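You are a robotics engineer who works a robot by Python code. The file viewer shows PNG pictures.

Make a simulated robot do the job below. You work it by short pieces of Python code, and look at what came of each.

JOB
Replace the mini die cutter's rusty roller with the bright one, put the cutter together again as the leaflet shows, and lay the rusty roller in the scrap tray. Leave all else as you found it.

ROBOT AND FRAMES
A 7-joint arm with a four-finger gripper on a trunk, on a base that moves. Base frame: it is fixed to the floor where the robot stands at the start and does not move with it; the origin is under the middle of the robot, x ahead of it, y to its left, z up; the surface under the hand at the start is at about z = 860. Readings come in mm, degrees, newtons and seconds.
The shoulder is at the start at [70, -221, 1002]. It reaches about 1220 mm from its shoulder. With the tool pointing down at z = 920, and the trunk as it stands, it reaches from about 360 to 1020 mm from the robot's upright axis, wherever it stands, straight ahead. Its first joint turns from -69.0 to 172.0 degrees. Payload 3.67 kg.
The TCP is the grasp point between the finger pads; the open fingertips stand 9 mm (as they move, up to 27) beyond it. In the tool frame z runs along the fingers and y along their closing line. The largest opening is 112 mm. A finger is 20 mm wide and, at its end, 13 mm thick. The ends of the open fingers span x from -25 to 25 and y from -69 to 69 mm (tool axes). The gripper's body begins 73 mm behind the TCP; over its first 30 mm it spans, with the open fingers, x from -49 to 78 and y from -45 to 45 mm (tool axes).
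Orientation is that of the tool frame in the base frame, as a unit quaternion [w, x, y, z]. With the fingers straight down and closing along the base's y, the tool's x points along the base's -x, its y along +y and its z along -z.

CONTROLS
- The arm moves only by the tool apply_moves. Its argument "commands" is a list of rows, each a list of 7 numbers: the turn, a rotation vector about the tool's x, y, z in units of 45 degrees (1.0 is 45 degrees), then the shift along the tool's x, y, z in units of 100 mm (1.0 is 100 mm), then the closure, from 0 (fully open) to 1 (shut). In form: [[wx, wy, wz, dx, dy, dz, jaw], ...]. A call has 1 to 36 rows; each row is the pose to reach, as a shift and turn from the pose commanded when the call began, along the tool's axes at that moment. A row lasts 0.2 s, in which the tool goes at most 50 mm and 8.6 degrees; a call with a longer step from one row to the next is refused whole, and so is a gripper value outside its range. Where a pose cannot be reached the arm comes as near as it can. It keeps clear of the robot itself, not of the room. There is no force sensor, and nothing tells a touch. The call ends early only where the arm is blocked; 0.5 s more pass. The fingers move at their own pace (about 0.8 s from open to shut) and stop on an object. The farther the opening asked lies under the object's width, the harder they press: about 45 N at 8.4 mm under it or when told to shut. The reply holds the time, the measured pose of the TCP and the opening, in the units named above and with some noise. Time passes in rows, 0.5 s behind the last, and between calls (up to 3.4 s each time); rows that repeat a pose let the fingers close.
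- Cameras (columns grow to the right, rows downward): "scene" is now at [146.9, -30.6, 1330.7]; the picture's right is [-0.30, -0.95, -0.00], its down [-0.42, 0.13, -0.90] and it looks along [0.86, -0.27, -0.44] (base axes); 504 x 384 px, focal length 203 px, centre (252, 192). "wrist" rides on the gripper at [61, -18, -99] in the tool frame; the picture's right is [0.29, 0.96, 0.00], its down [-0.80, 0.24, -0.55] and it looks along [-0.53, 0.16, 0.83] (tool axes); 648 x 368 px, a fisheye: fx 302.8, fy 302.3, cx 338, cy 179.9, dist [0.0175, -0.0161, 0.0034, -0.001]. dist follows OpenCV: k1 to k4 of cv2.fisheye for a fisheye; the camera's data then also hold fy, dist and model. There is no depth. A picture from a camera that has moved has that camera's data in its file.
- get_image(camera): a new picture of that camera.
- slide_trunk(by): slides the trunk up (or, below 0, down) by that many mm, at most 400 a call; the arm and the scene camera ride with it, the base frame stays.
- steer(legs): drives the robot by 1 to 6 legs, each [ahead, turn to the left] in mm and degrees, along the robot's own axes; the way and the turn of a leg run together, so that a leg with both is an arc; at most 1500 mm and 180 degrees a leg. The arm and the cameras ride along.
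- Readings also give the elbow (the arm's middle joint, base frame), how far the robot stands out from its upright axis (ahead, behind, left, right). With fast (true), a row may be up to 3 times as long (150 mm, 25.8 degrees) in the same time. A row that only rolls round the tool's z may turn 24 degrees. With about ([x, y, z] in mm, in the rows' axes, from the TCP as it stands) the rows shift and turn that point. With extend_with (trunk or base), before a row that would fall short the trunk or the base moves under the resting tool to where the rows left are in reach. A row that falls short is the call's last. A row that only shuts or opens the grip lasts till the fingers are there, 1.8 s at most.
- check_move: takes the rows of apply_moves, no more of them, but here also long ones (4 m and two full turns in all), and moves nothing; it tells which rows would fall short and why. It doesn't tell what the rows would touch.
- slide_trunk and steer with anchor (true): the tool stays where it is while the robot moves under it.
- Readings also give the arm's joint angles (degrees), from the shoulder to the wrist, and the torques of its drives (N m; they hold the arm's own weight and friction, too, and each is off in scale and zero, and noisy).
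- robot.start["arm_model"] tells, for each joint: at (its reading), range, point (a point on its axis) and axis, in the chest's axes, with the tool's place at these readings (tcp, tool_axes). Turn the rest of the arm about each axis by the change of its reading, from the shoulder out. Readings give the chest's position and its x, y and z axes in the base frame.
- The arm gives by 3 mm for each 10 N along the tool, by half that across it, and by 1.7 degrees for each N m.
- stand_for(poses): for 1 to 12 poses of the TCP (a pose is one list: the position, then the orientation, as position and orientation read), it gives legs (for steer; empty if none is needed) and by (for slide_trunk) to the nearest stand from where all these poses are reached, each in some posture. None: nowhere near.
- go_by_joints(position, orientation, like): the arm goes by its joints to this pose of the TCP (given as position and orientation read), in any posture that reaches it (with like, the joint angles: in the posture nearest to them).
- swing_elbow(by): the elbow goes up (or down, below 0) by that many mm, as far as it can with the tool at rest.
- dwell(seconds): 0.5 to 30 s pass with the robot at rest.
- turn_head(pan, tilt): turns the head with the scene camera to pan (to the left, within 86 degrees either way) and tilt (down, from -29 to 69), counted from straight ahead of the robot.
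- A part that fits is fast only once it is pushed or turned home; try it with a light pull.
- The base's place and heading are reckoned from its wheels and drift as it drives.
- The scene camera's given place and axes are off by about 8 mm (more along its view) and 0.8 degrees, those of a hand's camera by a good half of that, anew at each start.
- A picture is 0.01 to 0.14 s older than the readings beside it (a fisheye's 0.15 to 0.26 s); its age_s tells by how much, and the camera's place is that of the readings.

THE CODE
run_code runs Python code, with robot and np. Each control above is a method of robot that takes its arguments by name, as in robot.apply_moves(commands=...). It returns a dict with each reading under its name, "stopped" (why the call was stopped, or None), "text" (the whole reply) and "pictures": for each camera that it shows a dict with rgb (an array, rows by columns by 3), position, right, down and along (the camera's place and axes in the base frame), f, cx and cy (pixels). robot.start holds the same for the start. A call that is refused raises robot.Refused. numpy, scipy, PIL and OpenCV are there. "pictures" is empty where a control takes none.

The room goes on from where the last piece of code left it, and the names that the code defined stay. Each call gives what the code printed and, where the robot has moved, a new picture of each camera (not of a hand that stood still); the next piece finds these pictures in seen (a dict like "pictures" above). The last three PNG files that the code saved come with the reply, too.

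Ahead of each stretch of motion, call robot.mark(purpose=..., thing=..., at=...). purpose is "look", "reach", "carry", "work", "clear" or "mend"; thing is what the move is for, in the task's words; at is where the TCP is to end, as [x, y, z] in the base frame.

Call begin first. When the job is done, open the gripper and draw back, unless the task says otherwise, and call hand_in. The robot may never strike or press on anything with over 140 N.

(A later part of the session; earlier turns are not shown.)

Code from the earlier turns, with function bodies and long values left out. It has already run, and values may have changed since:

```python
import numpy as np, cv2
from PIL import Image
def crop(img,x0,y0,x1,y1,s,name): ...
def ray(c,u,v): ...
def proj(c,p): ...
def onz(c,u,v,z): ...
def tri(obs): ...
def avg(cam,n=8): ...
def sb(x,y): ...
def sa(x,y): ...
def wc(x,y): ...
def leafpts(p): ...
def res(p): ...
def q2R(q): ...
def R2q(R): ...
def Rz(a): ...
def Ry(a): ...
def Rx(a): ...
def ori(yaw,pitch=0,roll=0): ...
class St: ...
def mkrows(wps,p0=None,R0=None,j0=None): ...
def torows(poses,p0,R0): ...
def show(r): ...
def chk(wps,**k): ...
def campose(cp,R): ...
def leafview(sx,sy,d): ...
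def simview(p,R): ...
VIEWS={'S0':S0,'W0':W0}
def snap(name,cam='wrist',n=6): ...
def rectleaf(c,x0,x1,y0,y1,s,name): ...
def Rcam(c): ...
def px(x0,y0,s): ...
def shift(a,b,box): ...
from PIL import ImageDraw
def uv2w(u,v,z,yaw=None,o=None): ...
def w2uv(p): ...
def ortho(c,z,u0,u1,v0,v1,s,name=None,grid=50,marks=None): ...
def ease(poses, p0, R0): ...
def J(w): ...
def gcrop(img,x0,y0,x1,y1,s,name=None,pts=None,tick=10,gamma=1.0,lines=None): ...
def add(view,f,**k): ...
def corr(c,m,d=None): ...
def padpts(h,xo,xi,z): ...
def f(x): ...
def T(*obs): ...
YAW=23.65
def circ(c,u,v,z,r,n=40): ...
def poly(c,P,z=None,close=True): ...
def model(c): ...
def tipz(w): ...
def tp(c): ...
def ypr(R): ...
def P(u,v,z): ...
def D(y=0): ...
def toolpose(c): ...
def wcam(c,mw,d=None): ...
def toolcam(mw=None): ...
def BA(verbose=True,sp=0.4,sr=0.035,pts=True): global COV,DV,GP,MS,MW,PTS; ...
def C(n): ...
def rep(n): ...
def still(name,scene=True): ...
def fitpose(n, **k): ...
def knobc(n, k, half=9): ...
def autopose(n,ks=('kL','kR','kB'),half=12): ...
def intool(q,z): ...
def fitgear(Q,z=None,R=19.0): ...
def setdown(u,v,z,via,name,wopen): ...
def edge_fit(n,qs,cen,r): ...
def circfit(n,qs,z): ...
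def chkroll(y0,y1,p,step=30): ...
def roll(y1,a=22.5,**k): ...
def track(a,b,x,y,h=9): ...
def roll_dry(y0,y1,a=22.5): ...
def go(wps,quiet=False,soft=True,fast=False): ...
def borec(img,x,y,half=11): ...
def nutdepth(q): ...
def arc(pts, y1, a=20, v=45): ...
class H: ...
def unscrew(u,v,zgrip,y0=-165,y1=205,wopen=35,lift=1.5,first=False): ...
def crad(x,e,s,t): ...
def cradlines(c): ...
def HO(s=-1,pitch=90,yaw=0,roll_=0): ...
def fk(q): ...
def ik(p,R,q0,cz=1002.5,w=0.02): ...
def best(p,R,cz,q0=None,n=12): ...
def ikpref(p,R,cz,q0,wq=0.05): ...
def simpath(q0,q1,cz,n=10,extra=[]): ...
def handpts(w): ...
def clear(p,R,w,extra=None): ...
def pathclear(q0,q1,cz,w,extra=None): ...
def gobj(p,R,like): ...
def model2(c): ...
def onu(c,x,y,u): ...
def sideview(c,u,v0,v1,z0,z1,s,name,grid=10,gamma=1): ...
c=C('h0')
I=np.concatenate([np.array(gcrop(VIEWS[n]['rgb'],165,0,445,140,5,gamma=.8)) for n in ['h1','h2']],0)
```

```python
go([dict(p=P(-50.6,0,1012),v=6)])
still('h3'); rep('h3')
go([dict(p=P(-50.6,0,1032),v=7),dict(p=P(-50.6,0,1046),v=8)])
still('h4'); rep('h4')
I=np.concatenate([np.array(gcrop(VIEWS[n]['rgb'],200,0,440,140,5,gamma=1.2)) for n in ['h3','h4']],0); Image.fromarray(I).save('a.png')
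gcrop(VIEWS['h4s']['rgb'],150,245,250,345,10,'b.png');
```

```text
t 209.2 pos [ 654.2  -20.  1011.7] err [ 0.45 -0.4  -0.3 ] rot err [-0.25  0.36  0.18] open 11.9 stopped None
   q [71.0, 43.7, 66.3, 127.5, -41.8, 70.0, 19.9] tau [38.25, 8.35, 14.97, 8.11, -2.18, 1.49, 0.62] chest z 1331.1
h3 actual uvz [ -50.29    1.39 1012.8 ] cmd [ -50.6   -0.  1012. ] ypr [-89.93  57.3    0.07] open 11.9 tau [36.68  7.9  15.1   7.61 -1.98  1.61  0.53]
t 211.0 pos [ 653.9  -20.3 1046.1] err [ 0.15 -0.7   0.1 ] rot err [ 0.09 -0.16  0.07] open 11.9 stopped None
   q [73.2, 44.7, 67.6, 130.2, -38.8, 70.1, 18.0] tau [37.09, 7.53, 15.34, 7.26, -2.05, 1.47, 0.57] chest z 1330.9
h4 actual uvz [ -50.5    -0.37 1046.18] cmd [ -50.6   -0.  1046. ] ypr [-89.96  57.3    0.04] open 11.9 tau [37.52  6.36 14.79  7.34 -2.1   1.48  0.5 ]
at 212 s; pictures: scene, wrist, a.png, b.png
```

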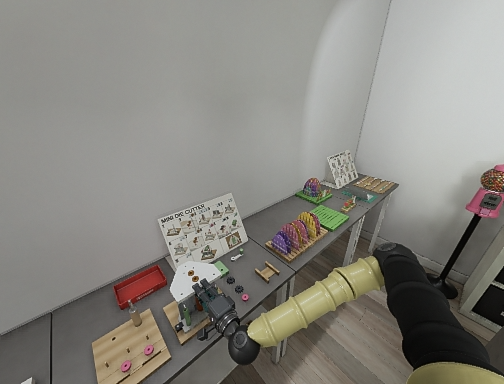

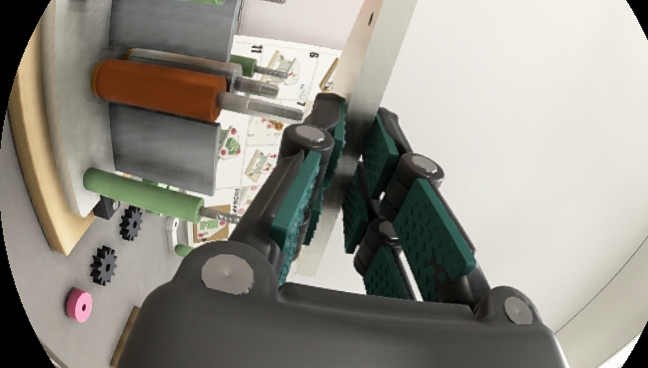

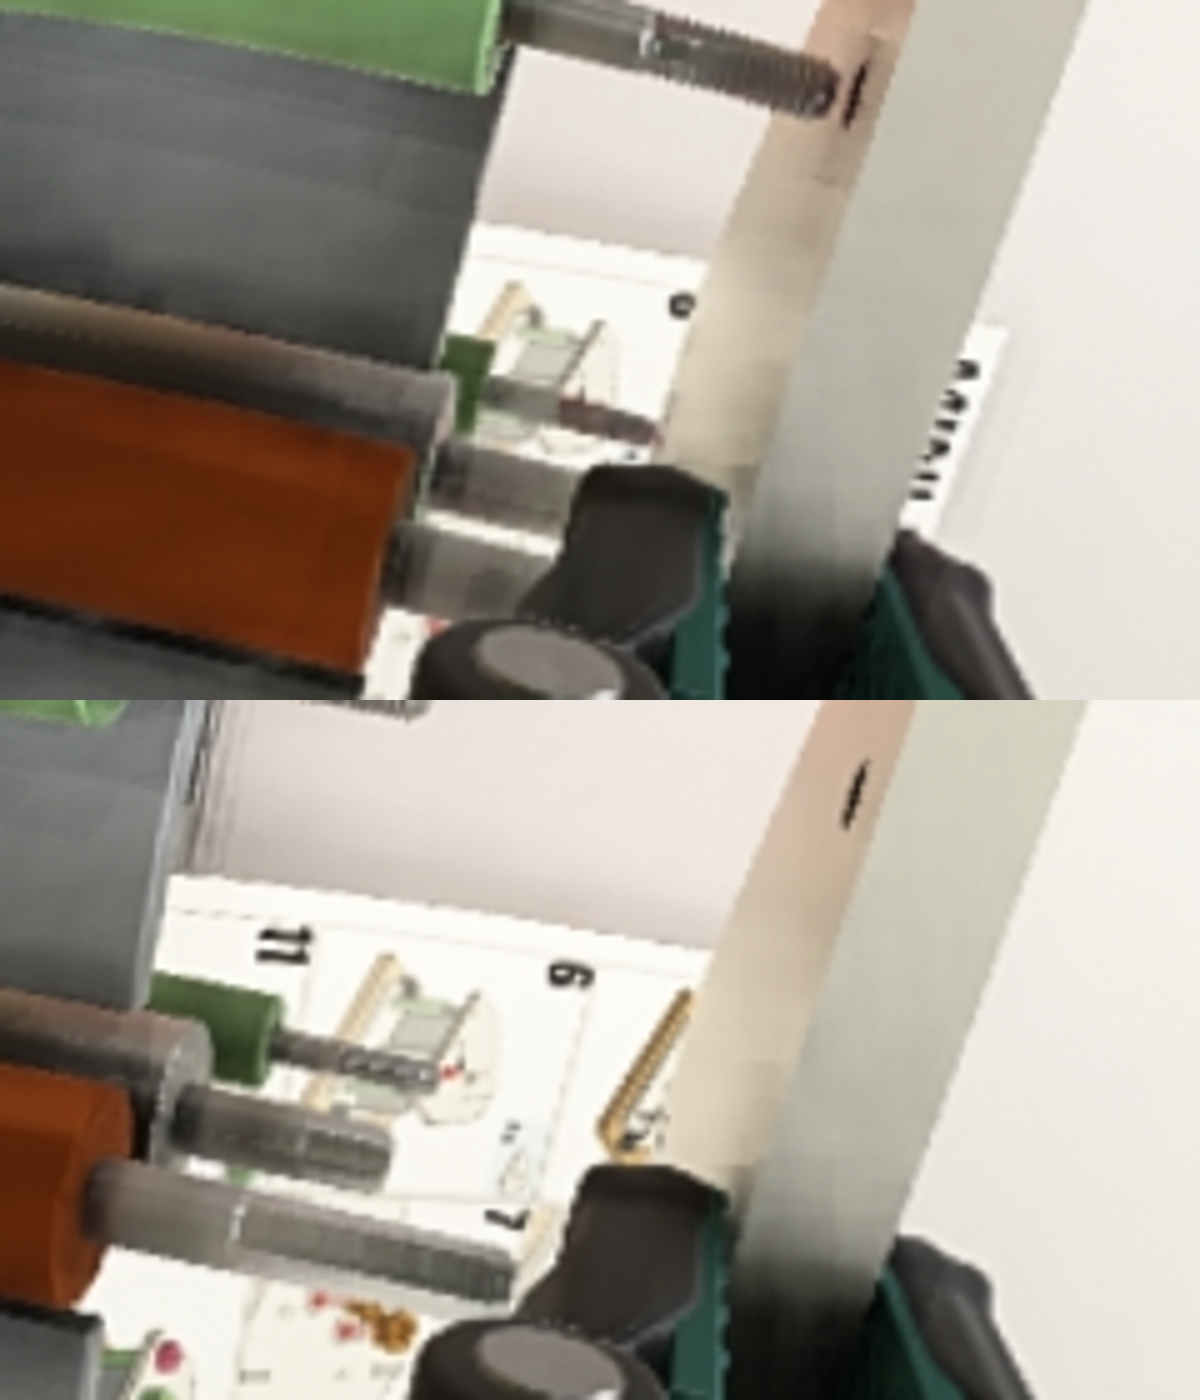

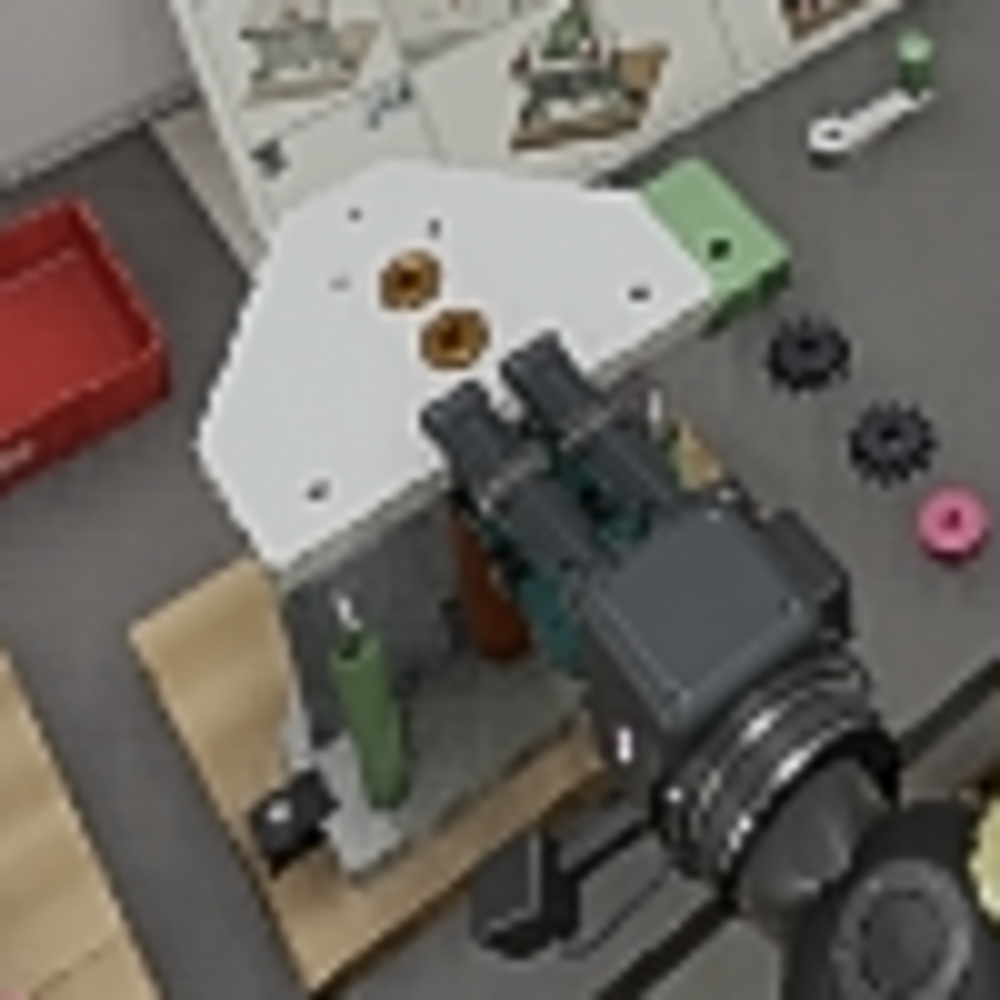

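```python
w=[dict(p=P(-80,-185,1044),v=35),dict(p=P(-122,-325,945),v=35),dict(p=P(-125,-334.7,896),v=20)]
chk(w+[dict(p=P(-125,-334.7,886)),dict(p=P(-165,-334.7,886))])
robot.mark(purpose='carry',thing='top plate',at=list(P(-125,-334.7,886.3)))
go(w)
still('h5'); rep('h5')
c=C('h5')
gcrop(c['rgb'],160,0,460,300,4,'a.png',lines=cradlines(c))
gcrop(VIEWS['h5s']['rgb'],220,230,320,330,10,'b.png');
```

```text
every row is in reach
t 215.1 pos [ 720.4 -355.8  895.7] err [ 0.54  0.23 -0.3 ] rot err [ 0.18 -0.02 -0.29] open 11.9 stopped None
   q [67.9, 67.7, 62.4, 105.8, -79.4, 48.8, 63.1] tau [31.1, 16.52, 14.63, 4.1, -0.7, 2.72, 0.47] chest z 1331.8
h5 actual uvz [-124.23 -334.59  895.79] cmd [-125.  -334.7  896. ] ypr [-90.26  57.3   -0.26] open 11.9 tau [31.25 16.55 14.8   3.81 -0.86  2.8   0.54]
at 216 s; pictures: scene, wrist, a.png, b.png
```

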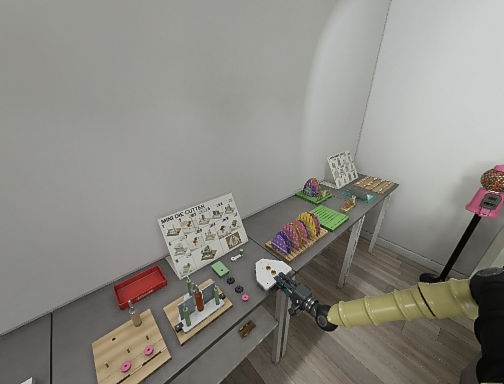

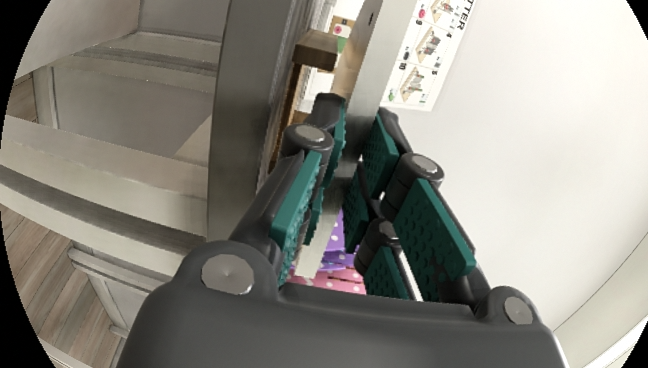

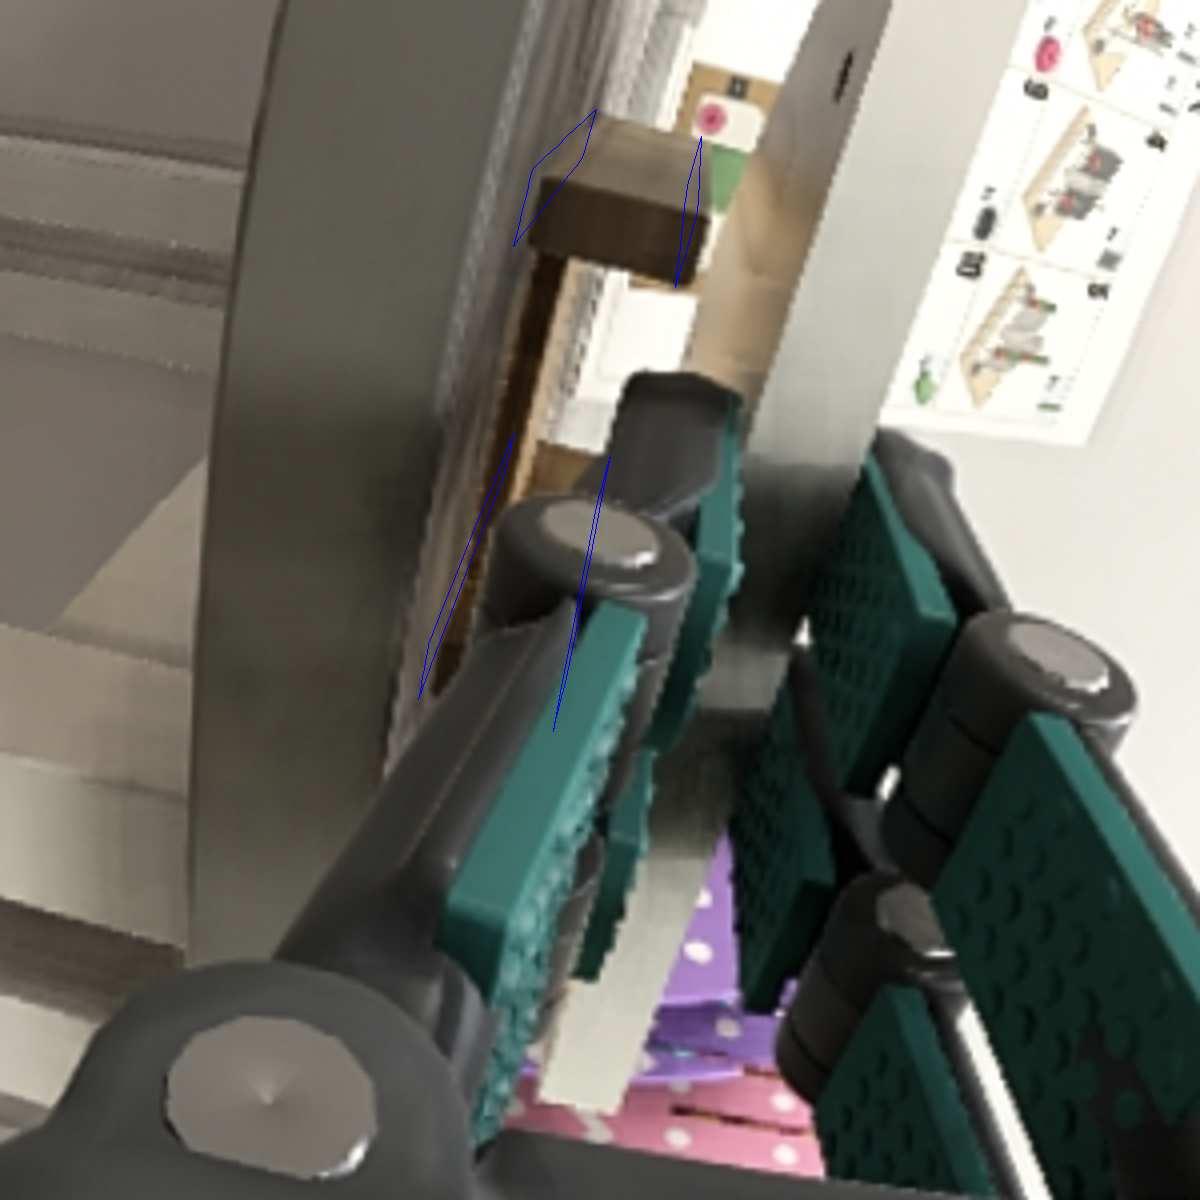

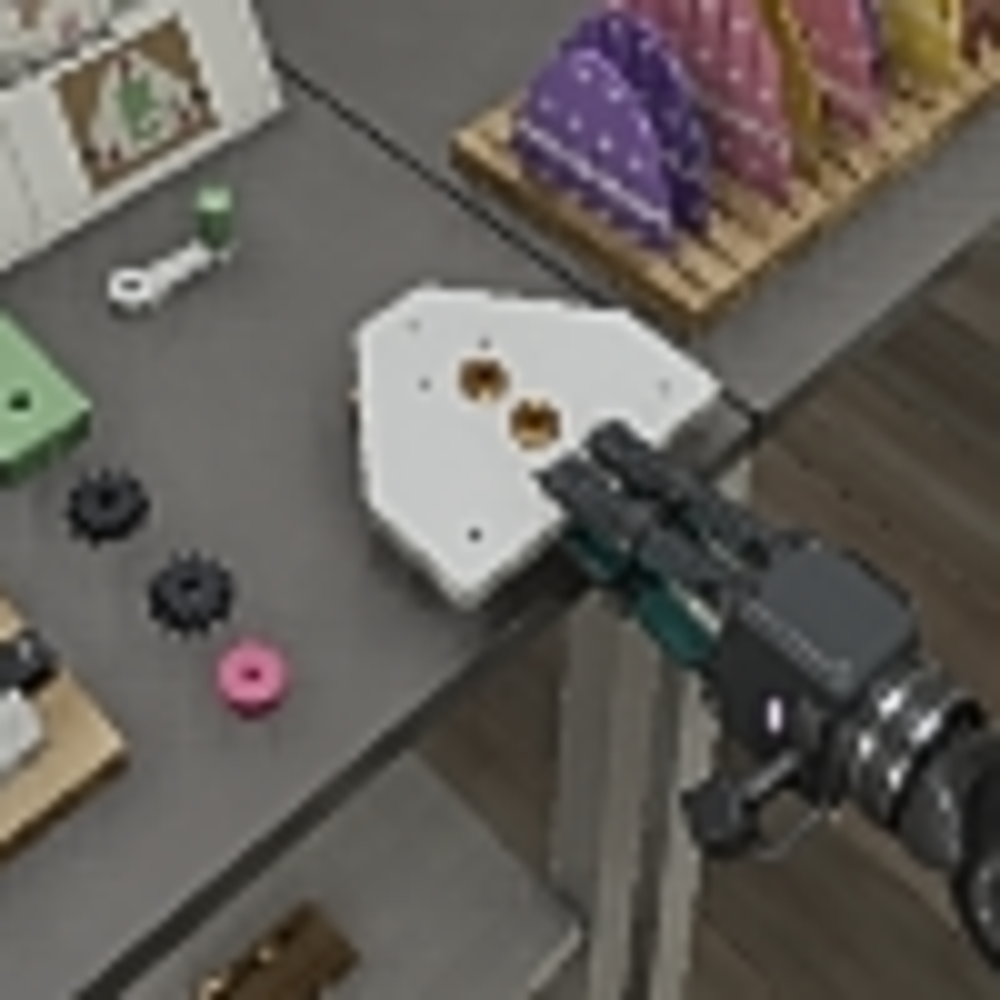

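```python
go([dict(p=P(-125,-334.7,887.4),v=3)])
still('h6'); rep('h6')
robot.mark(purpose='clear',thing='top plate',at=list(P(-165,-334.7,887.6)))
go([dict(j=J(19.5),jnow=True,n=1)])
still('h7'); rep('h7')
I=np.concatenate([np.array(gcrop(VIEWS[n]['rgb'],280,0,440,290,4,gamma=.8)) for n in ['h6','h7']],1); Image.fromarray(I).save('a.png')
```

```text
t 216.5 pos [ 721.3 -356.6  888. ] err [ 1.44 -0.57  0.6 ] rot err [ 0.09 -0.16 -0.29] open 11.9 stopped None
   q [67.4, 67.0, 62.1, 104.9, -79.8, 49.8, 63.5] tau [28.98, 15.89, 12.6, 3.61, -0.74, 2.13, 0.66] chest z 1331.8
h6 actual uvz [-123.84 -335.26  888.  ] cmd [-125.  -334.7  887.4] ypr [-90.3   57.29  -0.3 ] open 11.9 tau [28.29 15.14 11.86  4.11 -0.62  2.01  0.59]
t 217.6 pos [ 719.9 -356.4  886.5] err [ 0.04 -0.37 -0.9 ] rot err [ 0.02 -0.11  0.25] open 20.2 stopped None
   q [67.5, 67.1, 62.0, 104.7, -80.6, 49.6, 64.2] tau [29.79, 15.66, 13.15, 3.35, -0.67, 2.31, 0.58] chest z 1331.7
h7 actual uvz [-125.1  -334.91  886.72] cmd [-125.  -334.7  887.4] ypr [-89.88  57.3    0.12] open 20.2 tau [29.97 16.   13.07  2.97 -0.62  2.37  0.49]
at 218 s; pictures: scene, wrist, a.png
```

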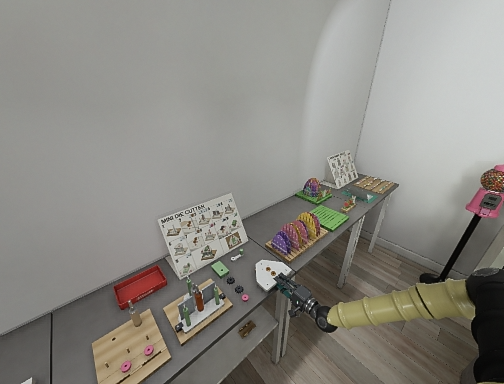

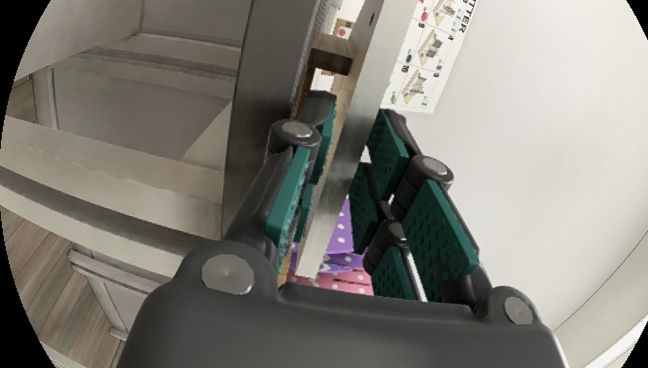

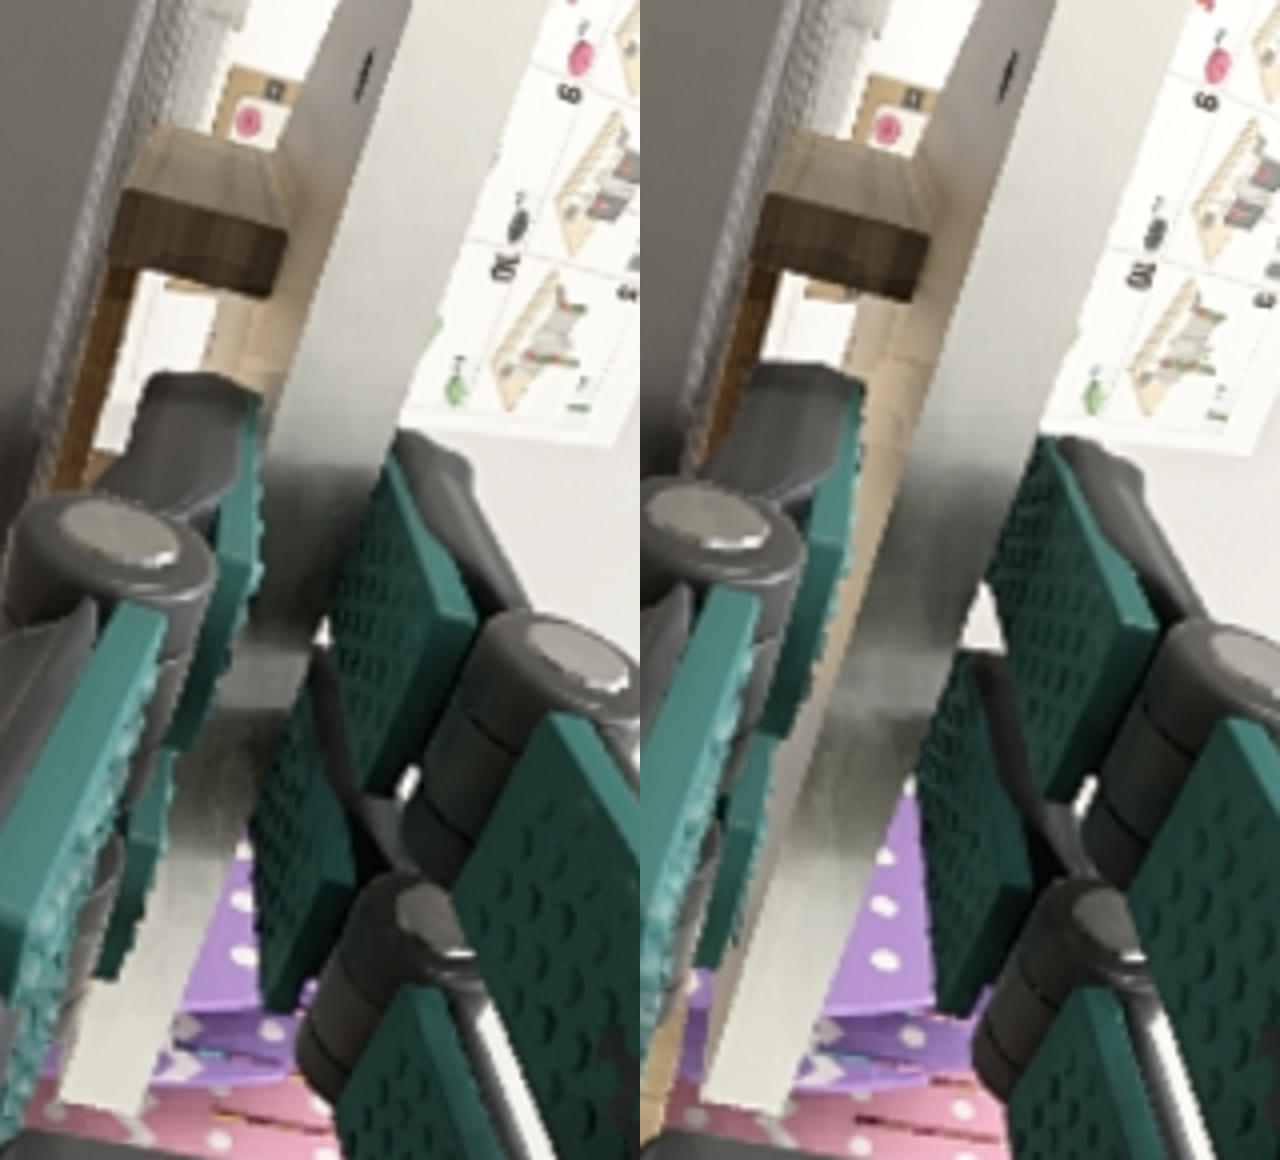

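```python
I=np.concatenate([np.array(gcrop(VIEWS['h4']['rgb'],85,0,325,200,5.5,gamma=.8))],0); Image.fromarray(I).save('a.png')
gcrop(VIEWS['h3']['rgb'],125,0,365,200,5.5,'b.png',gamma=.8)
gcrop(VIEWS['h7s']['rgb'],160,270,230,345,14,'c.png');
```

```text
at 218 s; pictures: a.png, b.png, c.png
```

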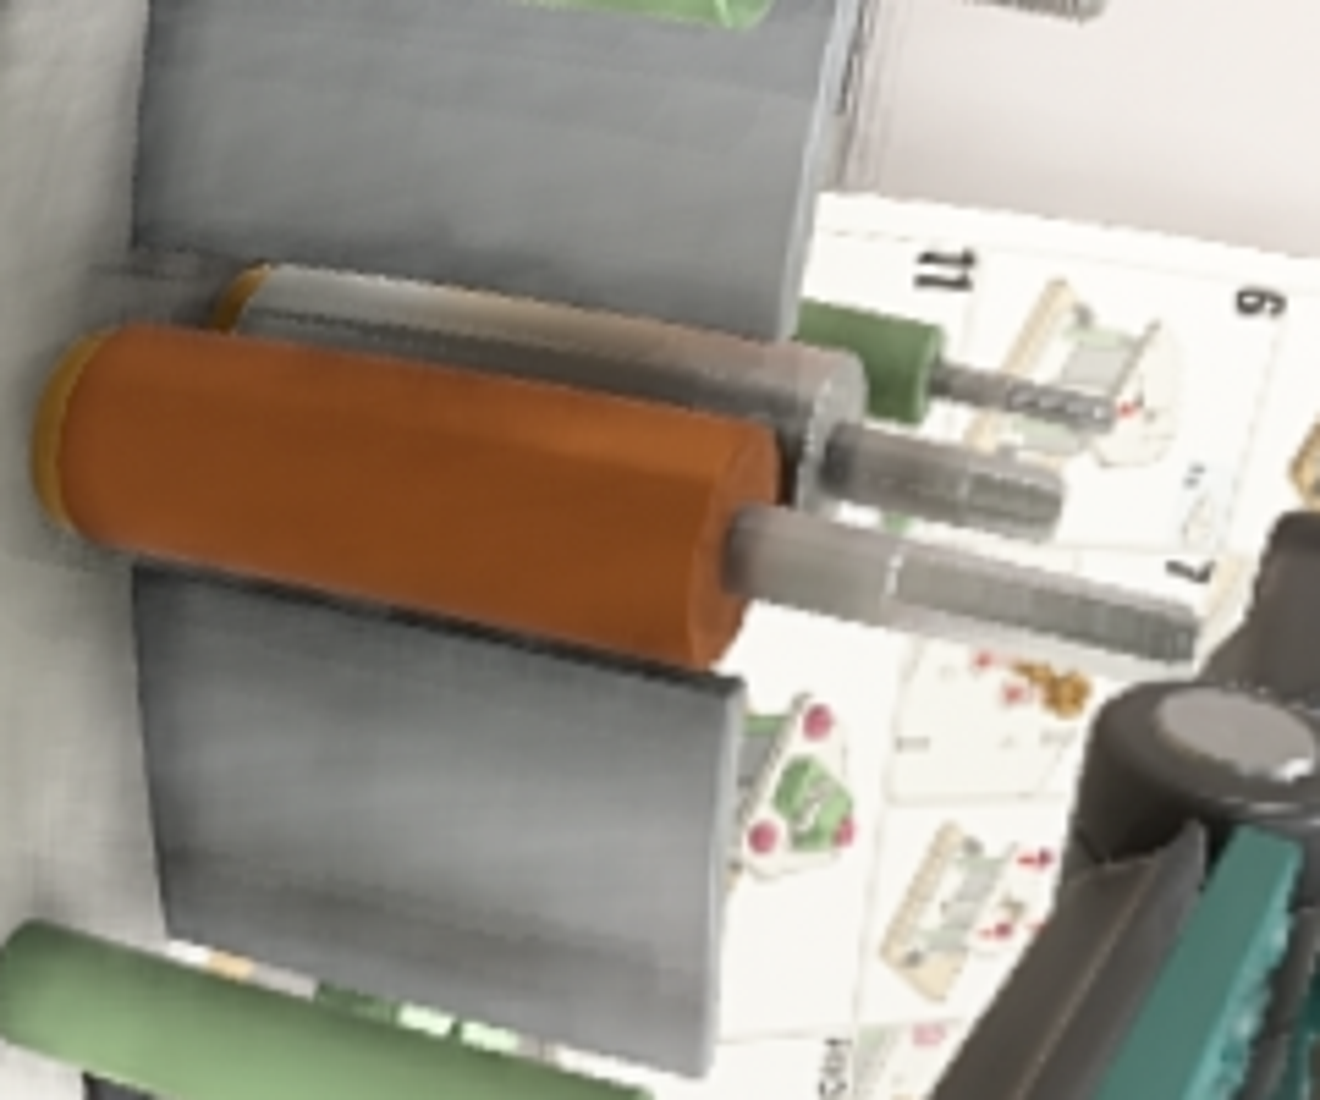

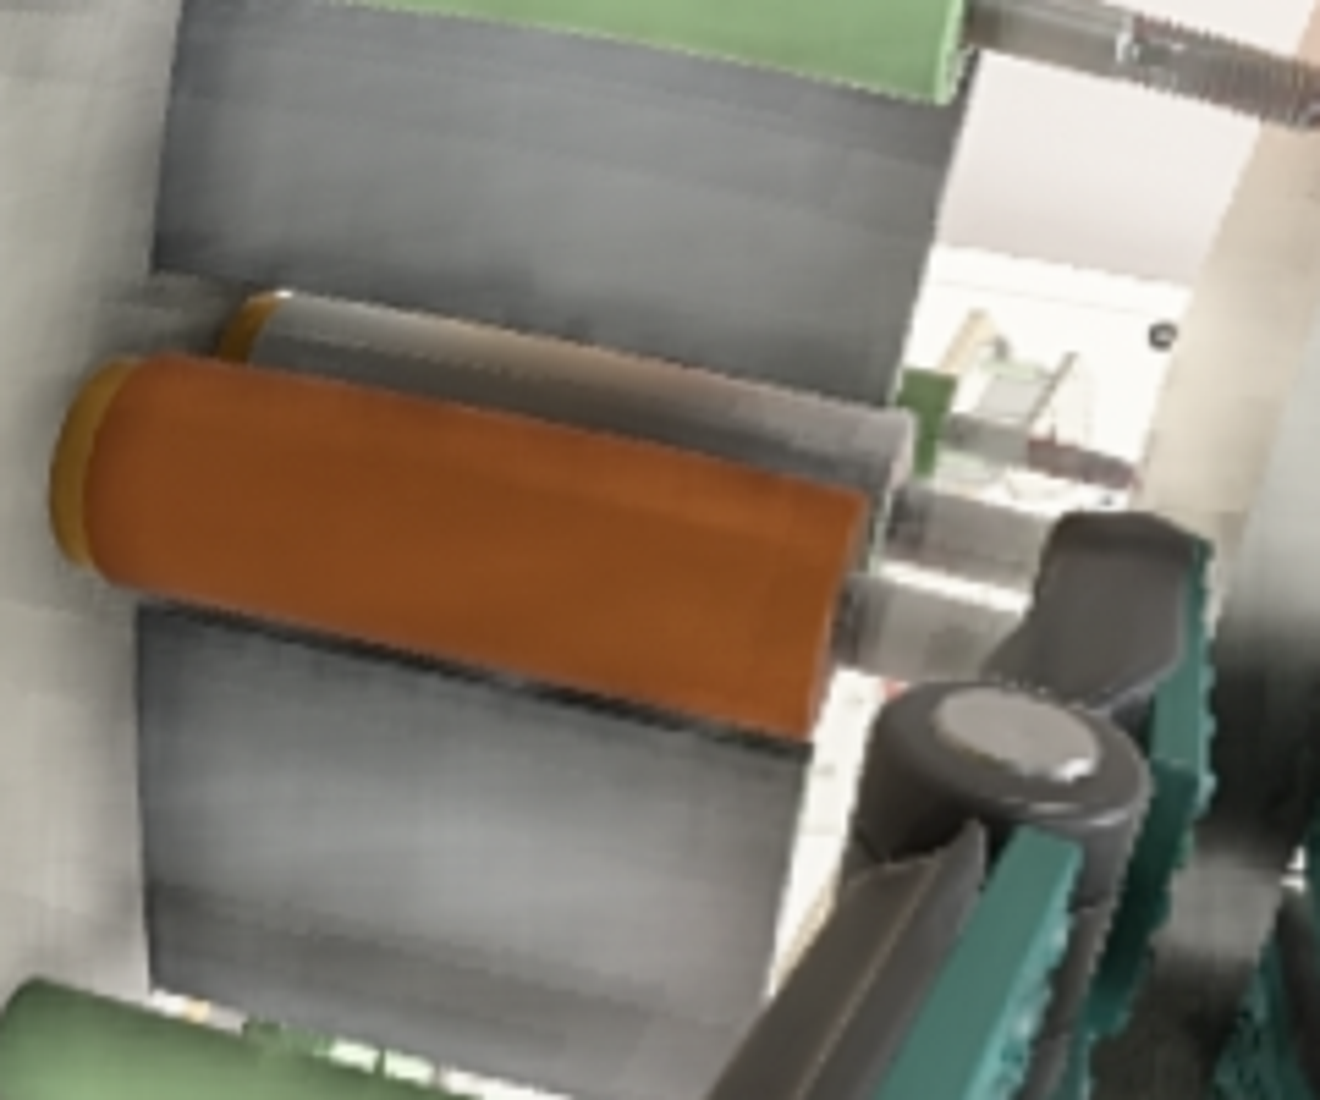

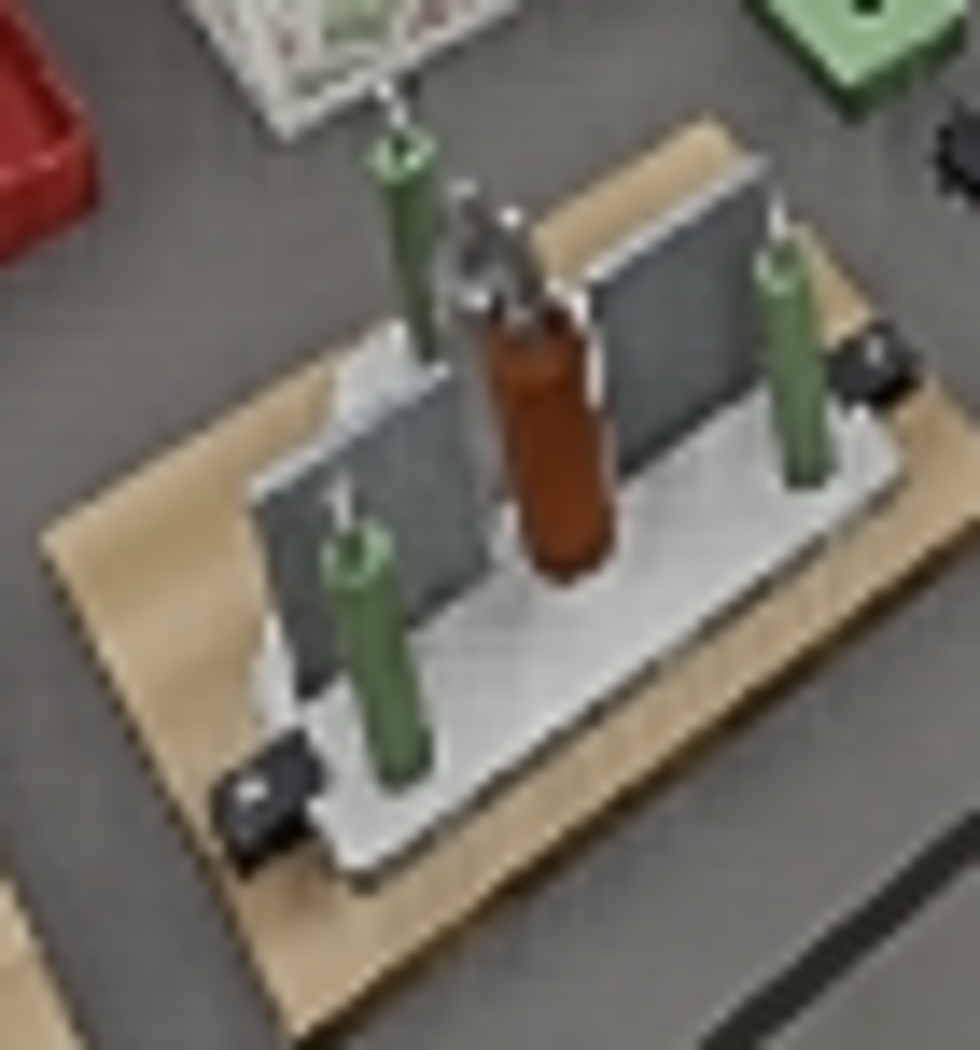

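```python
f4=px(85,0,5.5); f3=px(125,0,5.5); f0=px(195,0,6); f1=px(165,0,5); fs=px(160,270,14)
print('left guide inner bottom'); T(('h4',f4(133,245)),('h3',f3(153,268)),('h0',f0(152,262)),('h1',f1(148,280)))
print('right guide outer bottom'); T(('h4',f4(168,938)),('h3',f3(152,990)))
print('right guide inner top'); T(('h4',f4(731,690)),('h3',f3(812,757)),('h7s',fs(598,283)))
print('left guide inner top'); T(('h4',f4(782,340)),('h3',f3(893,405)),('h1',f1(868,432)),('h7s',fs(448,378)))
print('right guide outer top'); T(('h4',f4(706,1076)),('h7s',fs(765,165)))
for n,qs in (('h4',[f4(31,440),f4(58,455),f4(690,640),f4(897,575),f4(1200,635)]),('h3',[f3(51,490),f3(86,490),f3(830,620)])):
    c=C(n); print(n,[onu(c,*q,u) for q,u in zip(qs,(-11.5,-12.5,-12.5,-4,0))])
```

```text
left guide inner bottom
[  9.2   19.47 890.52] [array([ 0.6, -0.7]), array([-1.3,  2. ]), array([ 0.2, -0.4]), array([ 0.4, -0.9])]
right guide outer bottom
[  4.2  -72.23 893.99] [array([ 0.2, -1. ]), array([-0.2,  1. ])]
right guide inner top
[  4.09 -18.32 975.75] [array([ 0.3, -0.1]), array([-1.1,  2.6]), array([-0.4,  0.1])]
left guide inner top
[  4.17  22.3  975.7 ] [array([-0.3, -3. ]), array([-1.4,  0.9]), array([ 1.9, -0.6]), array([ 0.4, -0.3])]
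right guide outer top
[  6.54 -74.18 975.12] [array([-0.1,  0.2]), array([-0., -0.])]
h4 [array([-11.5 ,   1.76, 891.58]), array([-12.5 ,   0.97, 896.75]), array([-12.5 ,  -5.56, 975.99]), array([ -4.  ,   2.08, 993.69]), array([   0.  ,    1.66, 1023.91])]
h3 [array([-11.5 ,   1.9 , 892.69]), array([-12.5 ,   3.07, 897.89]), array([-12.5 ,   6.28, 976.68])]
at 218 s; pictures: none, as the robot has not moved
```

```python
def HR(a): return HO(-1)@Rz(a)     # level hand, rolled by a about its own axis
print(Rz(-YAW)@HR(90))
w1=[dict(p=P(-166,-334.7,887.8),v=14)]
w2=[dict(p=P(-165,-290,915),R=HR(15),j=J(42),jnow=True,a=16,v=55),dict(p=P(-125,-60,945),R=HR(85),a=16,v=50),dict(p=P(-100,-8,942),R=HR(90),a=16,v=40),dict(p=P(-72,-0.3,940),v=25)]
chk(w1+w2+[dict(p=P(-22,-0.3,940)),dict(p=P(-22,-0.3,965)),dict(p=P(-75,-0.3,975))])
go(w1,soft=False,quiet=True)
robot.mark(purpose='reach',thing='rusty roller',at=list(P(-22,-0.3,940)))
go(w2,fast=True)
still('r0'); rep('r0')
gcrop(VIEWS['r0']['rgb'],130,0,560,300,3.2,'a.png',gamma=.8)
```

```text
[[ 0.  0.  1.]
 [ 0. -1. -0.]
 [ 1.  0. -0.]]
every row is in reach
t 221.8 pos [634.3 -29.3 940.5] err [ 0.03 -0.84  0.5 ] rot err [ 0.02 -0.08 -0.16] open 42.1 stopped None
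   q [56.1, 45.3, 74.4, 122.9, -51.5, 65.7, 108.8] tau [32.71, 11.23, 12.77, 10.01, -1.53, 1.27, 0.53] chest z 1332.1
r0 actual uvz [-72.3   -0.71 940.77] cmd [-72.   -0.3 940. ] ypr [146.88  57.3   -0.18] open 42.1 tau [32.98 11.32 12.28  9.7  -1.52  1.3   0.6 ]
at 222 s; pictures: scene, wrist, a.png
```

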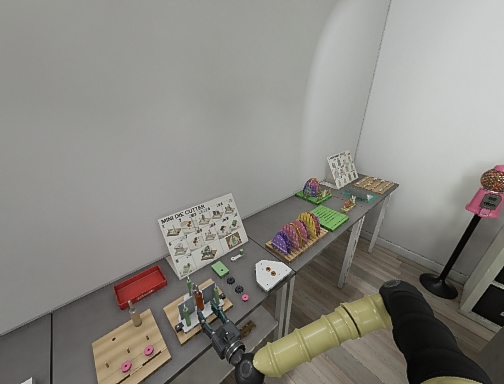

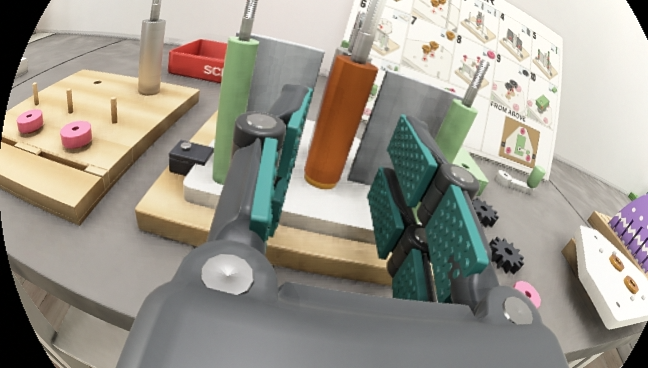

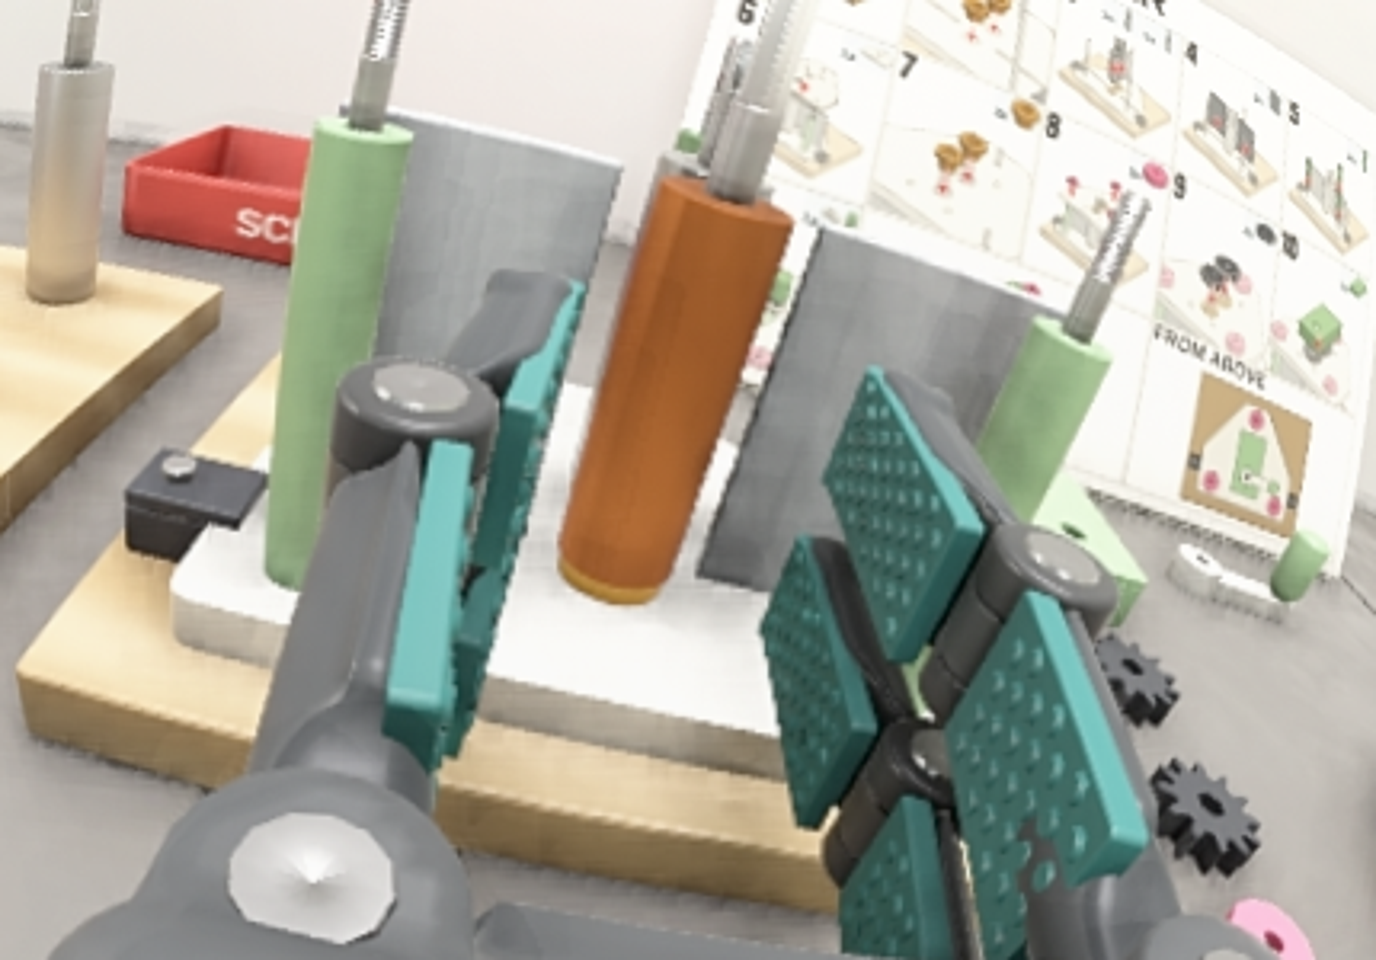

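```python
fr0=px(130,0,3.2); c=C('r0')
print('R inner bottom',[w2uv(onz(c,*fr0(697,575),z)) for z in (890,891,892)])
print('L inner top');T(('h4',f4(782,340)),('r0',fr0(620,168)),('h7s',fs(448,378)))
print('R inner top');T(('h4',f4(731,690)),('r0',fr0(820,228)),('h7s',fs(598,283)))
print('bush front',onu(c,*fr0(605,602),-11.5),'base front top/bottom',onu(c,*fr0(620,700),-43.2),onu(c,*fr0(610,752),-43.2))
def trayl(c,u0,u1,v0,v1,zt): return [poly(c,[(u0,v0),(u1,v0),(u1,v1),(u0,v1)],z) for z in (860,zt)]
gcrop(VIEWS['A2']['rgb'],70,35,180,195,6,'a.png')
gcrop(VIEWS['W3c' if False else 'co0']['rgb'],295,205,440,315,7,'b.png')
gcrop(VIEWS['r0']['rgb'],120,0,240,110,9,'c.png');
```

```text
R inner bottom [array([  9.19, -21.46, 890.  ]), array([  7.58, -21.09, 891.  ]), array([  5.97, -20.72, 892.  ])]
L inner top
[  5.22  21.15 974.81] [array([-1.5, -1.7]), array([-2.5, -1.4]), array([ 0.6, -0.5])]
R inner top
[  4.56 -19.48 974.75] [array([-1.2,  0.9]), array([ 0.2, -0.7]), array([-0.2, -0. ])]
bush front [-11.5   -0.33 891.15] base front top/bottom [-43.2   -4.1  892.78] [-43.2   -5.59 879.57]
at 222 s; pictures: a.png, b.png, c.png
```

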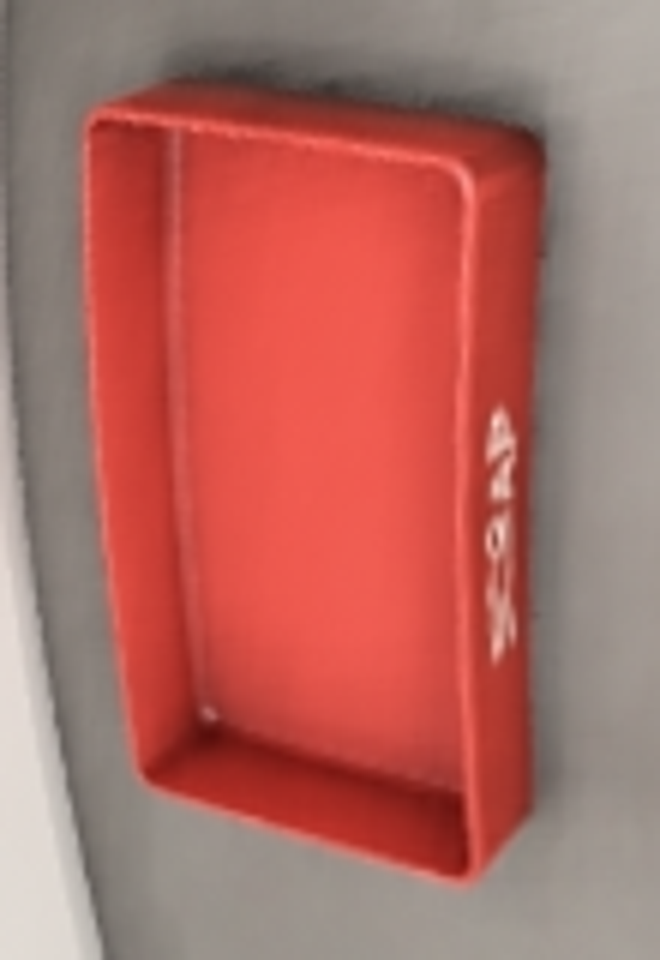

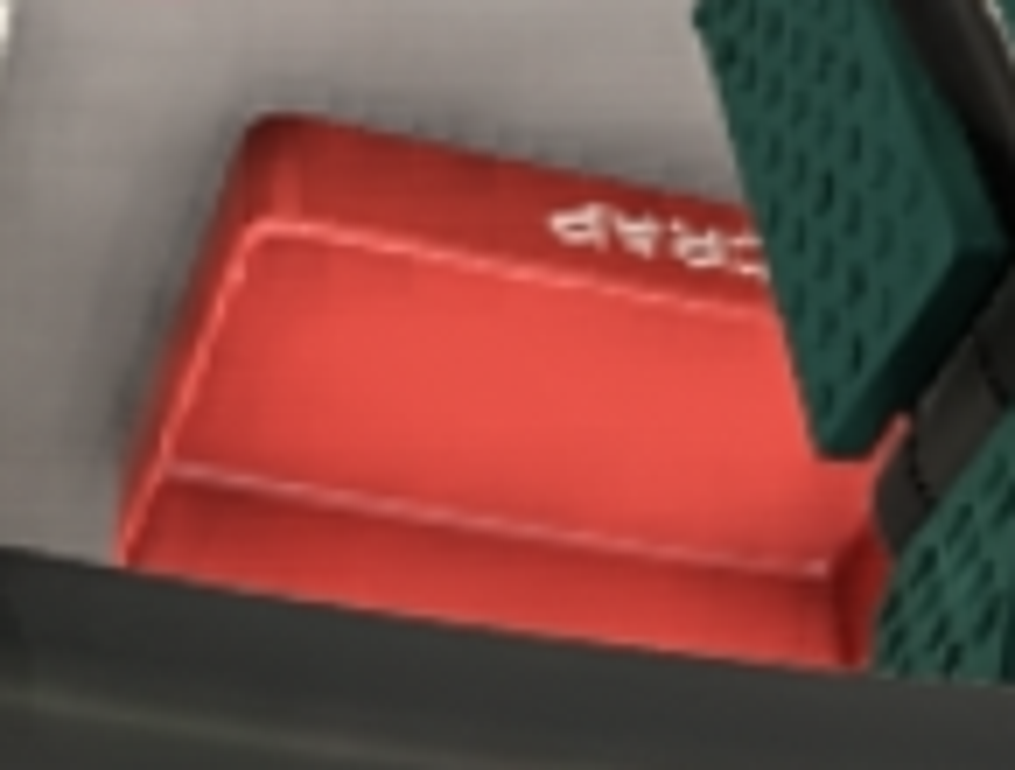

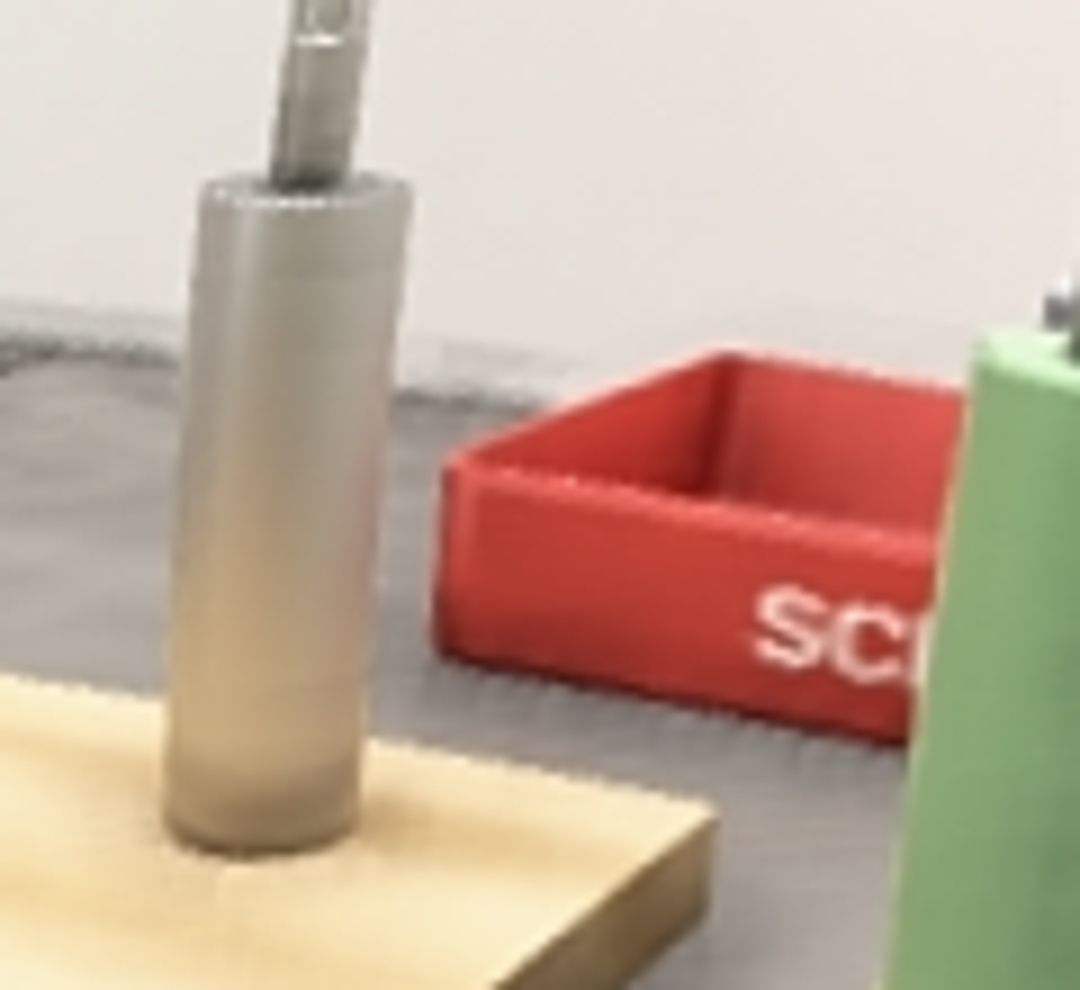

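```python
fa=px(70,35,6); fb=px(295,205,7); fc=px(120,0,9)
T(('A2',fa(476,888)),('r0',fc(445,466)))
T(('A2',fa(137,788)),('r0',fc(728,350)))
T(('A2',fa(477,163)),('co0',fb(252,220)))
print(w2uv(onz(C('A2'),*fa(83,113),893)), 'floor',[w2uv(onz(C('A2'),*fa(x,y),862)) for x,y in ((178,140),(210,715))])
print('new roller',w2uv(onz(C('r0'),*fc(262,825),875.3)))
go([dict(p=P(-36,0,939.6),v=20),dict(p=P(-23.0,0,939.6),v=7)],quiet=True)
still('r1'); rep('r1')
gcrop(VIEWS['r1']['rgb'],230,0,480,260,4,'a.png',gamma=.8)
gcrop(VIEWS['r1s']['rgb'],165,275,235,345,13,'b.png');
```

```text
[223.13 233.78 895.38] [array([-0. , -0.4]), array([-0.3, -0.3])]
[338.7  234.11 896.5 ] [array([ 0. , -0.4]), array([-0.3, -0.2])]
[218.69  47.06 898.94] [array([-0.1,  0.2]), array([-0.2, -0.2])]
[341.29  50.44 893.  ] floor [array([335.79,  64.76, 862.  ]), array([336.26, 231.09, 862.  ])]
new roller [116.35 199.79 875.3 ]
r1 actual uvz [-22.81   0.89 940.47] cmd [-23.    0.  939.6] ypr [-141.06   57.3    -0.13] open 42.1 tau [35.57  9.88 13.73  9.08 -1.43  1.4   0.52]
at 224 s; pictures: scene, wrist, a.png, b.png
```

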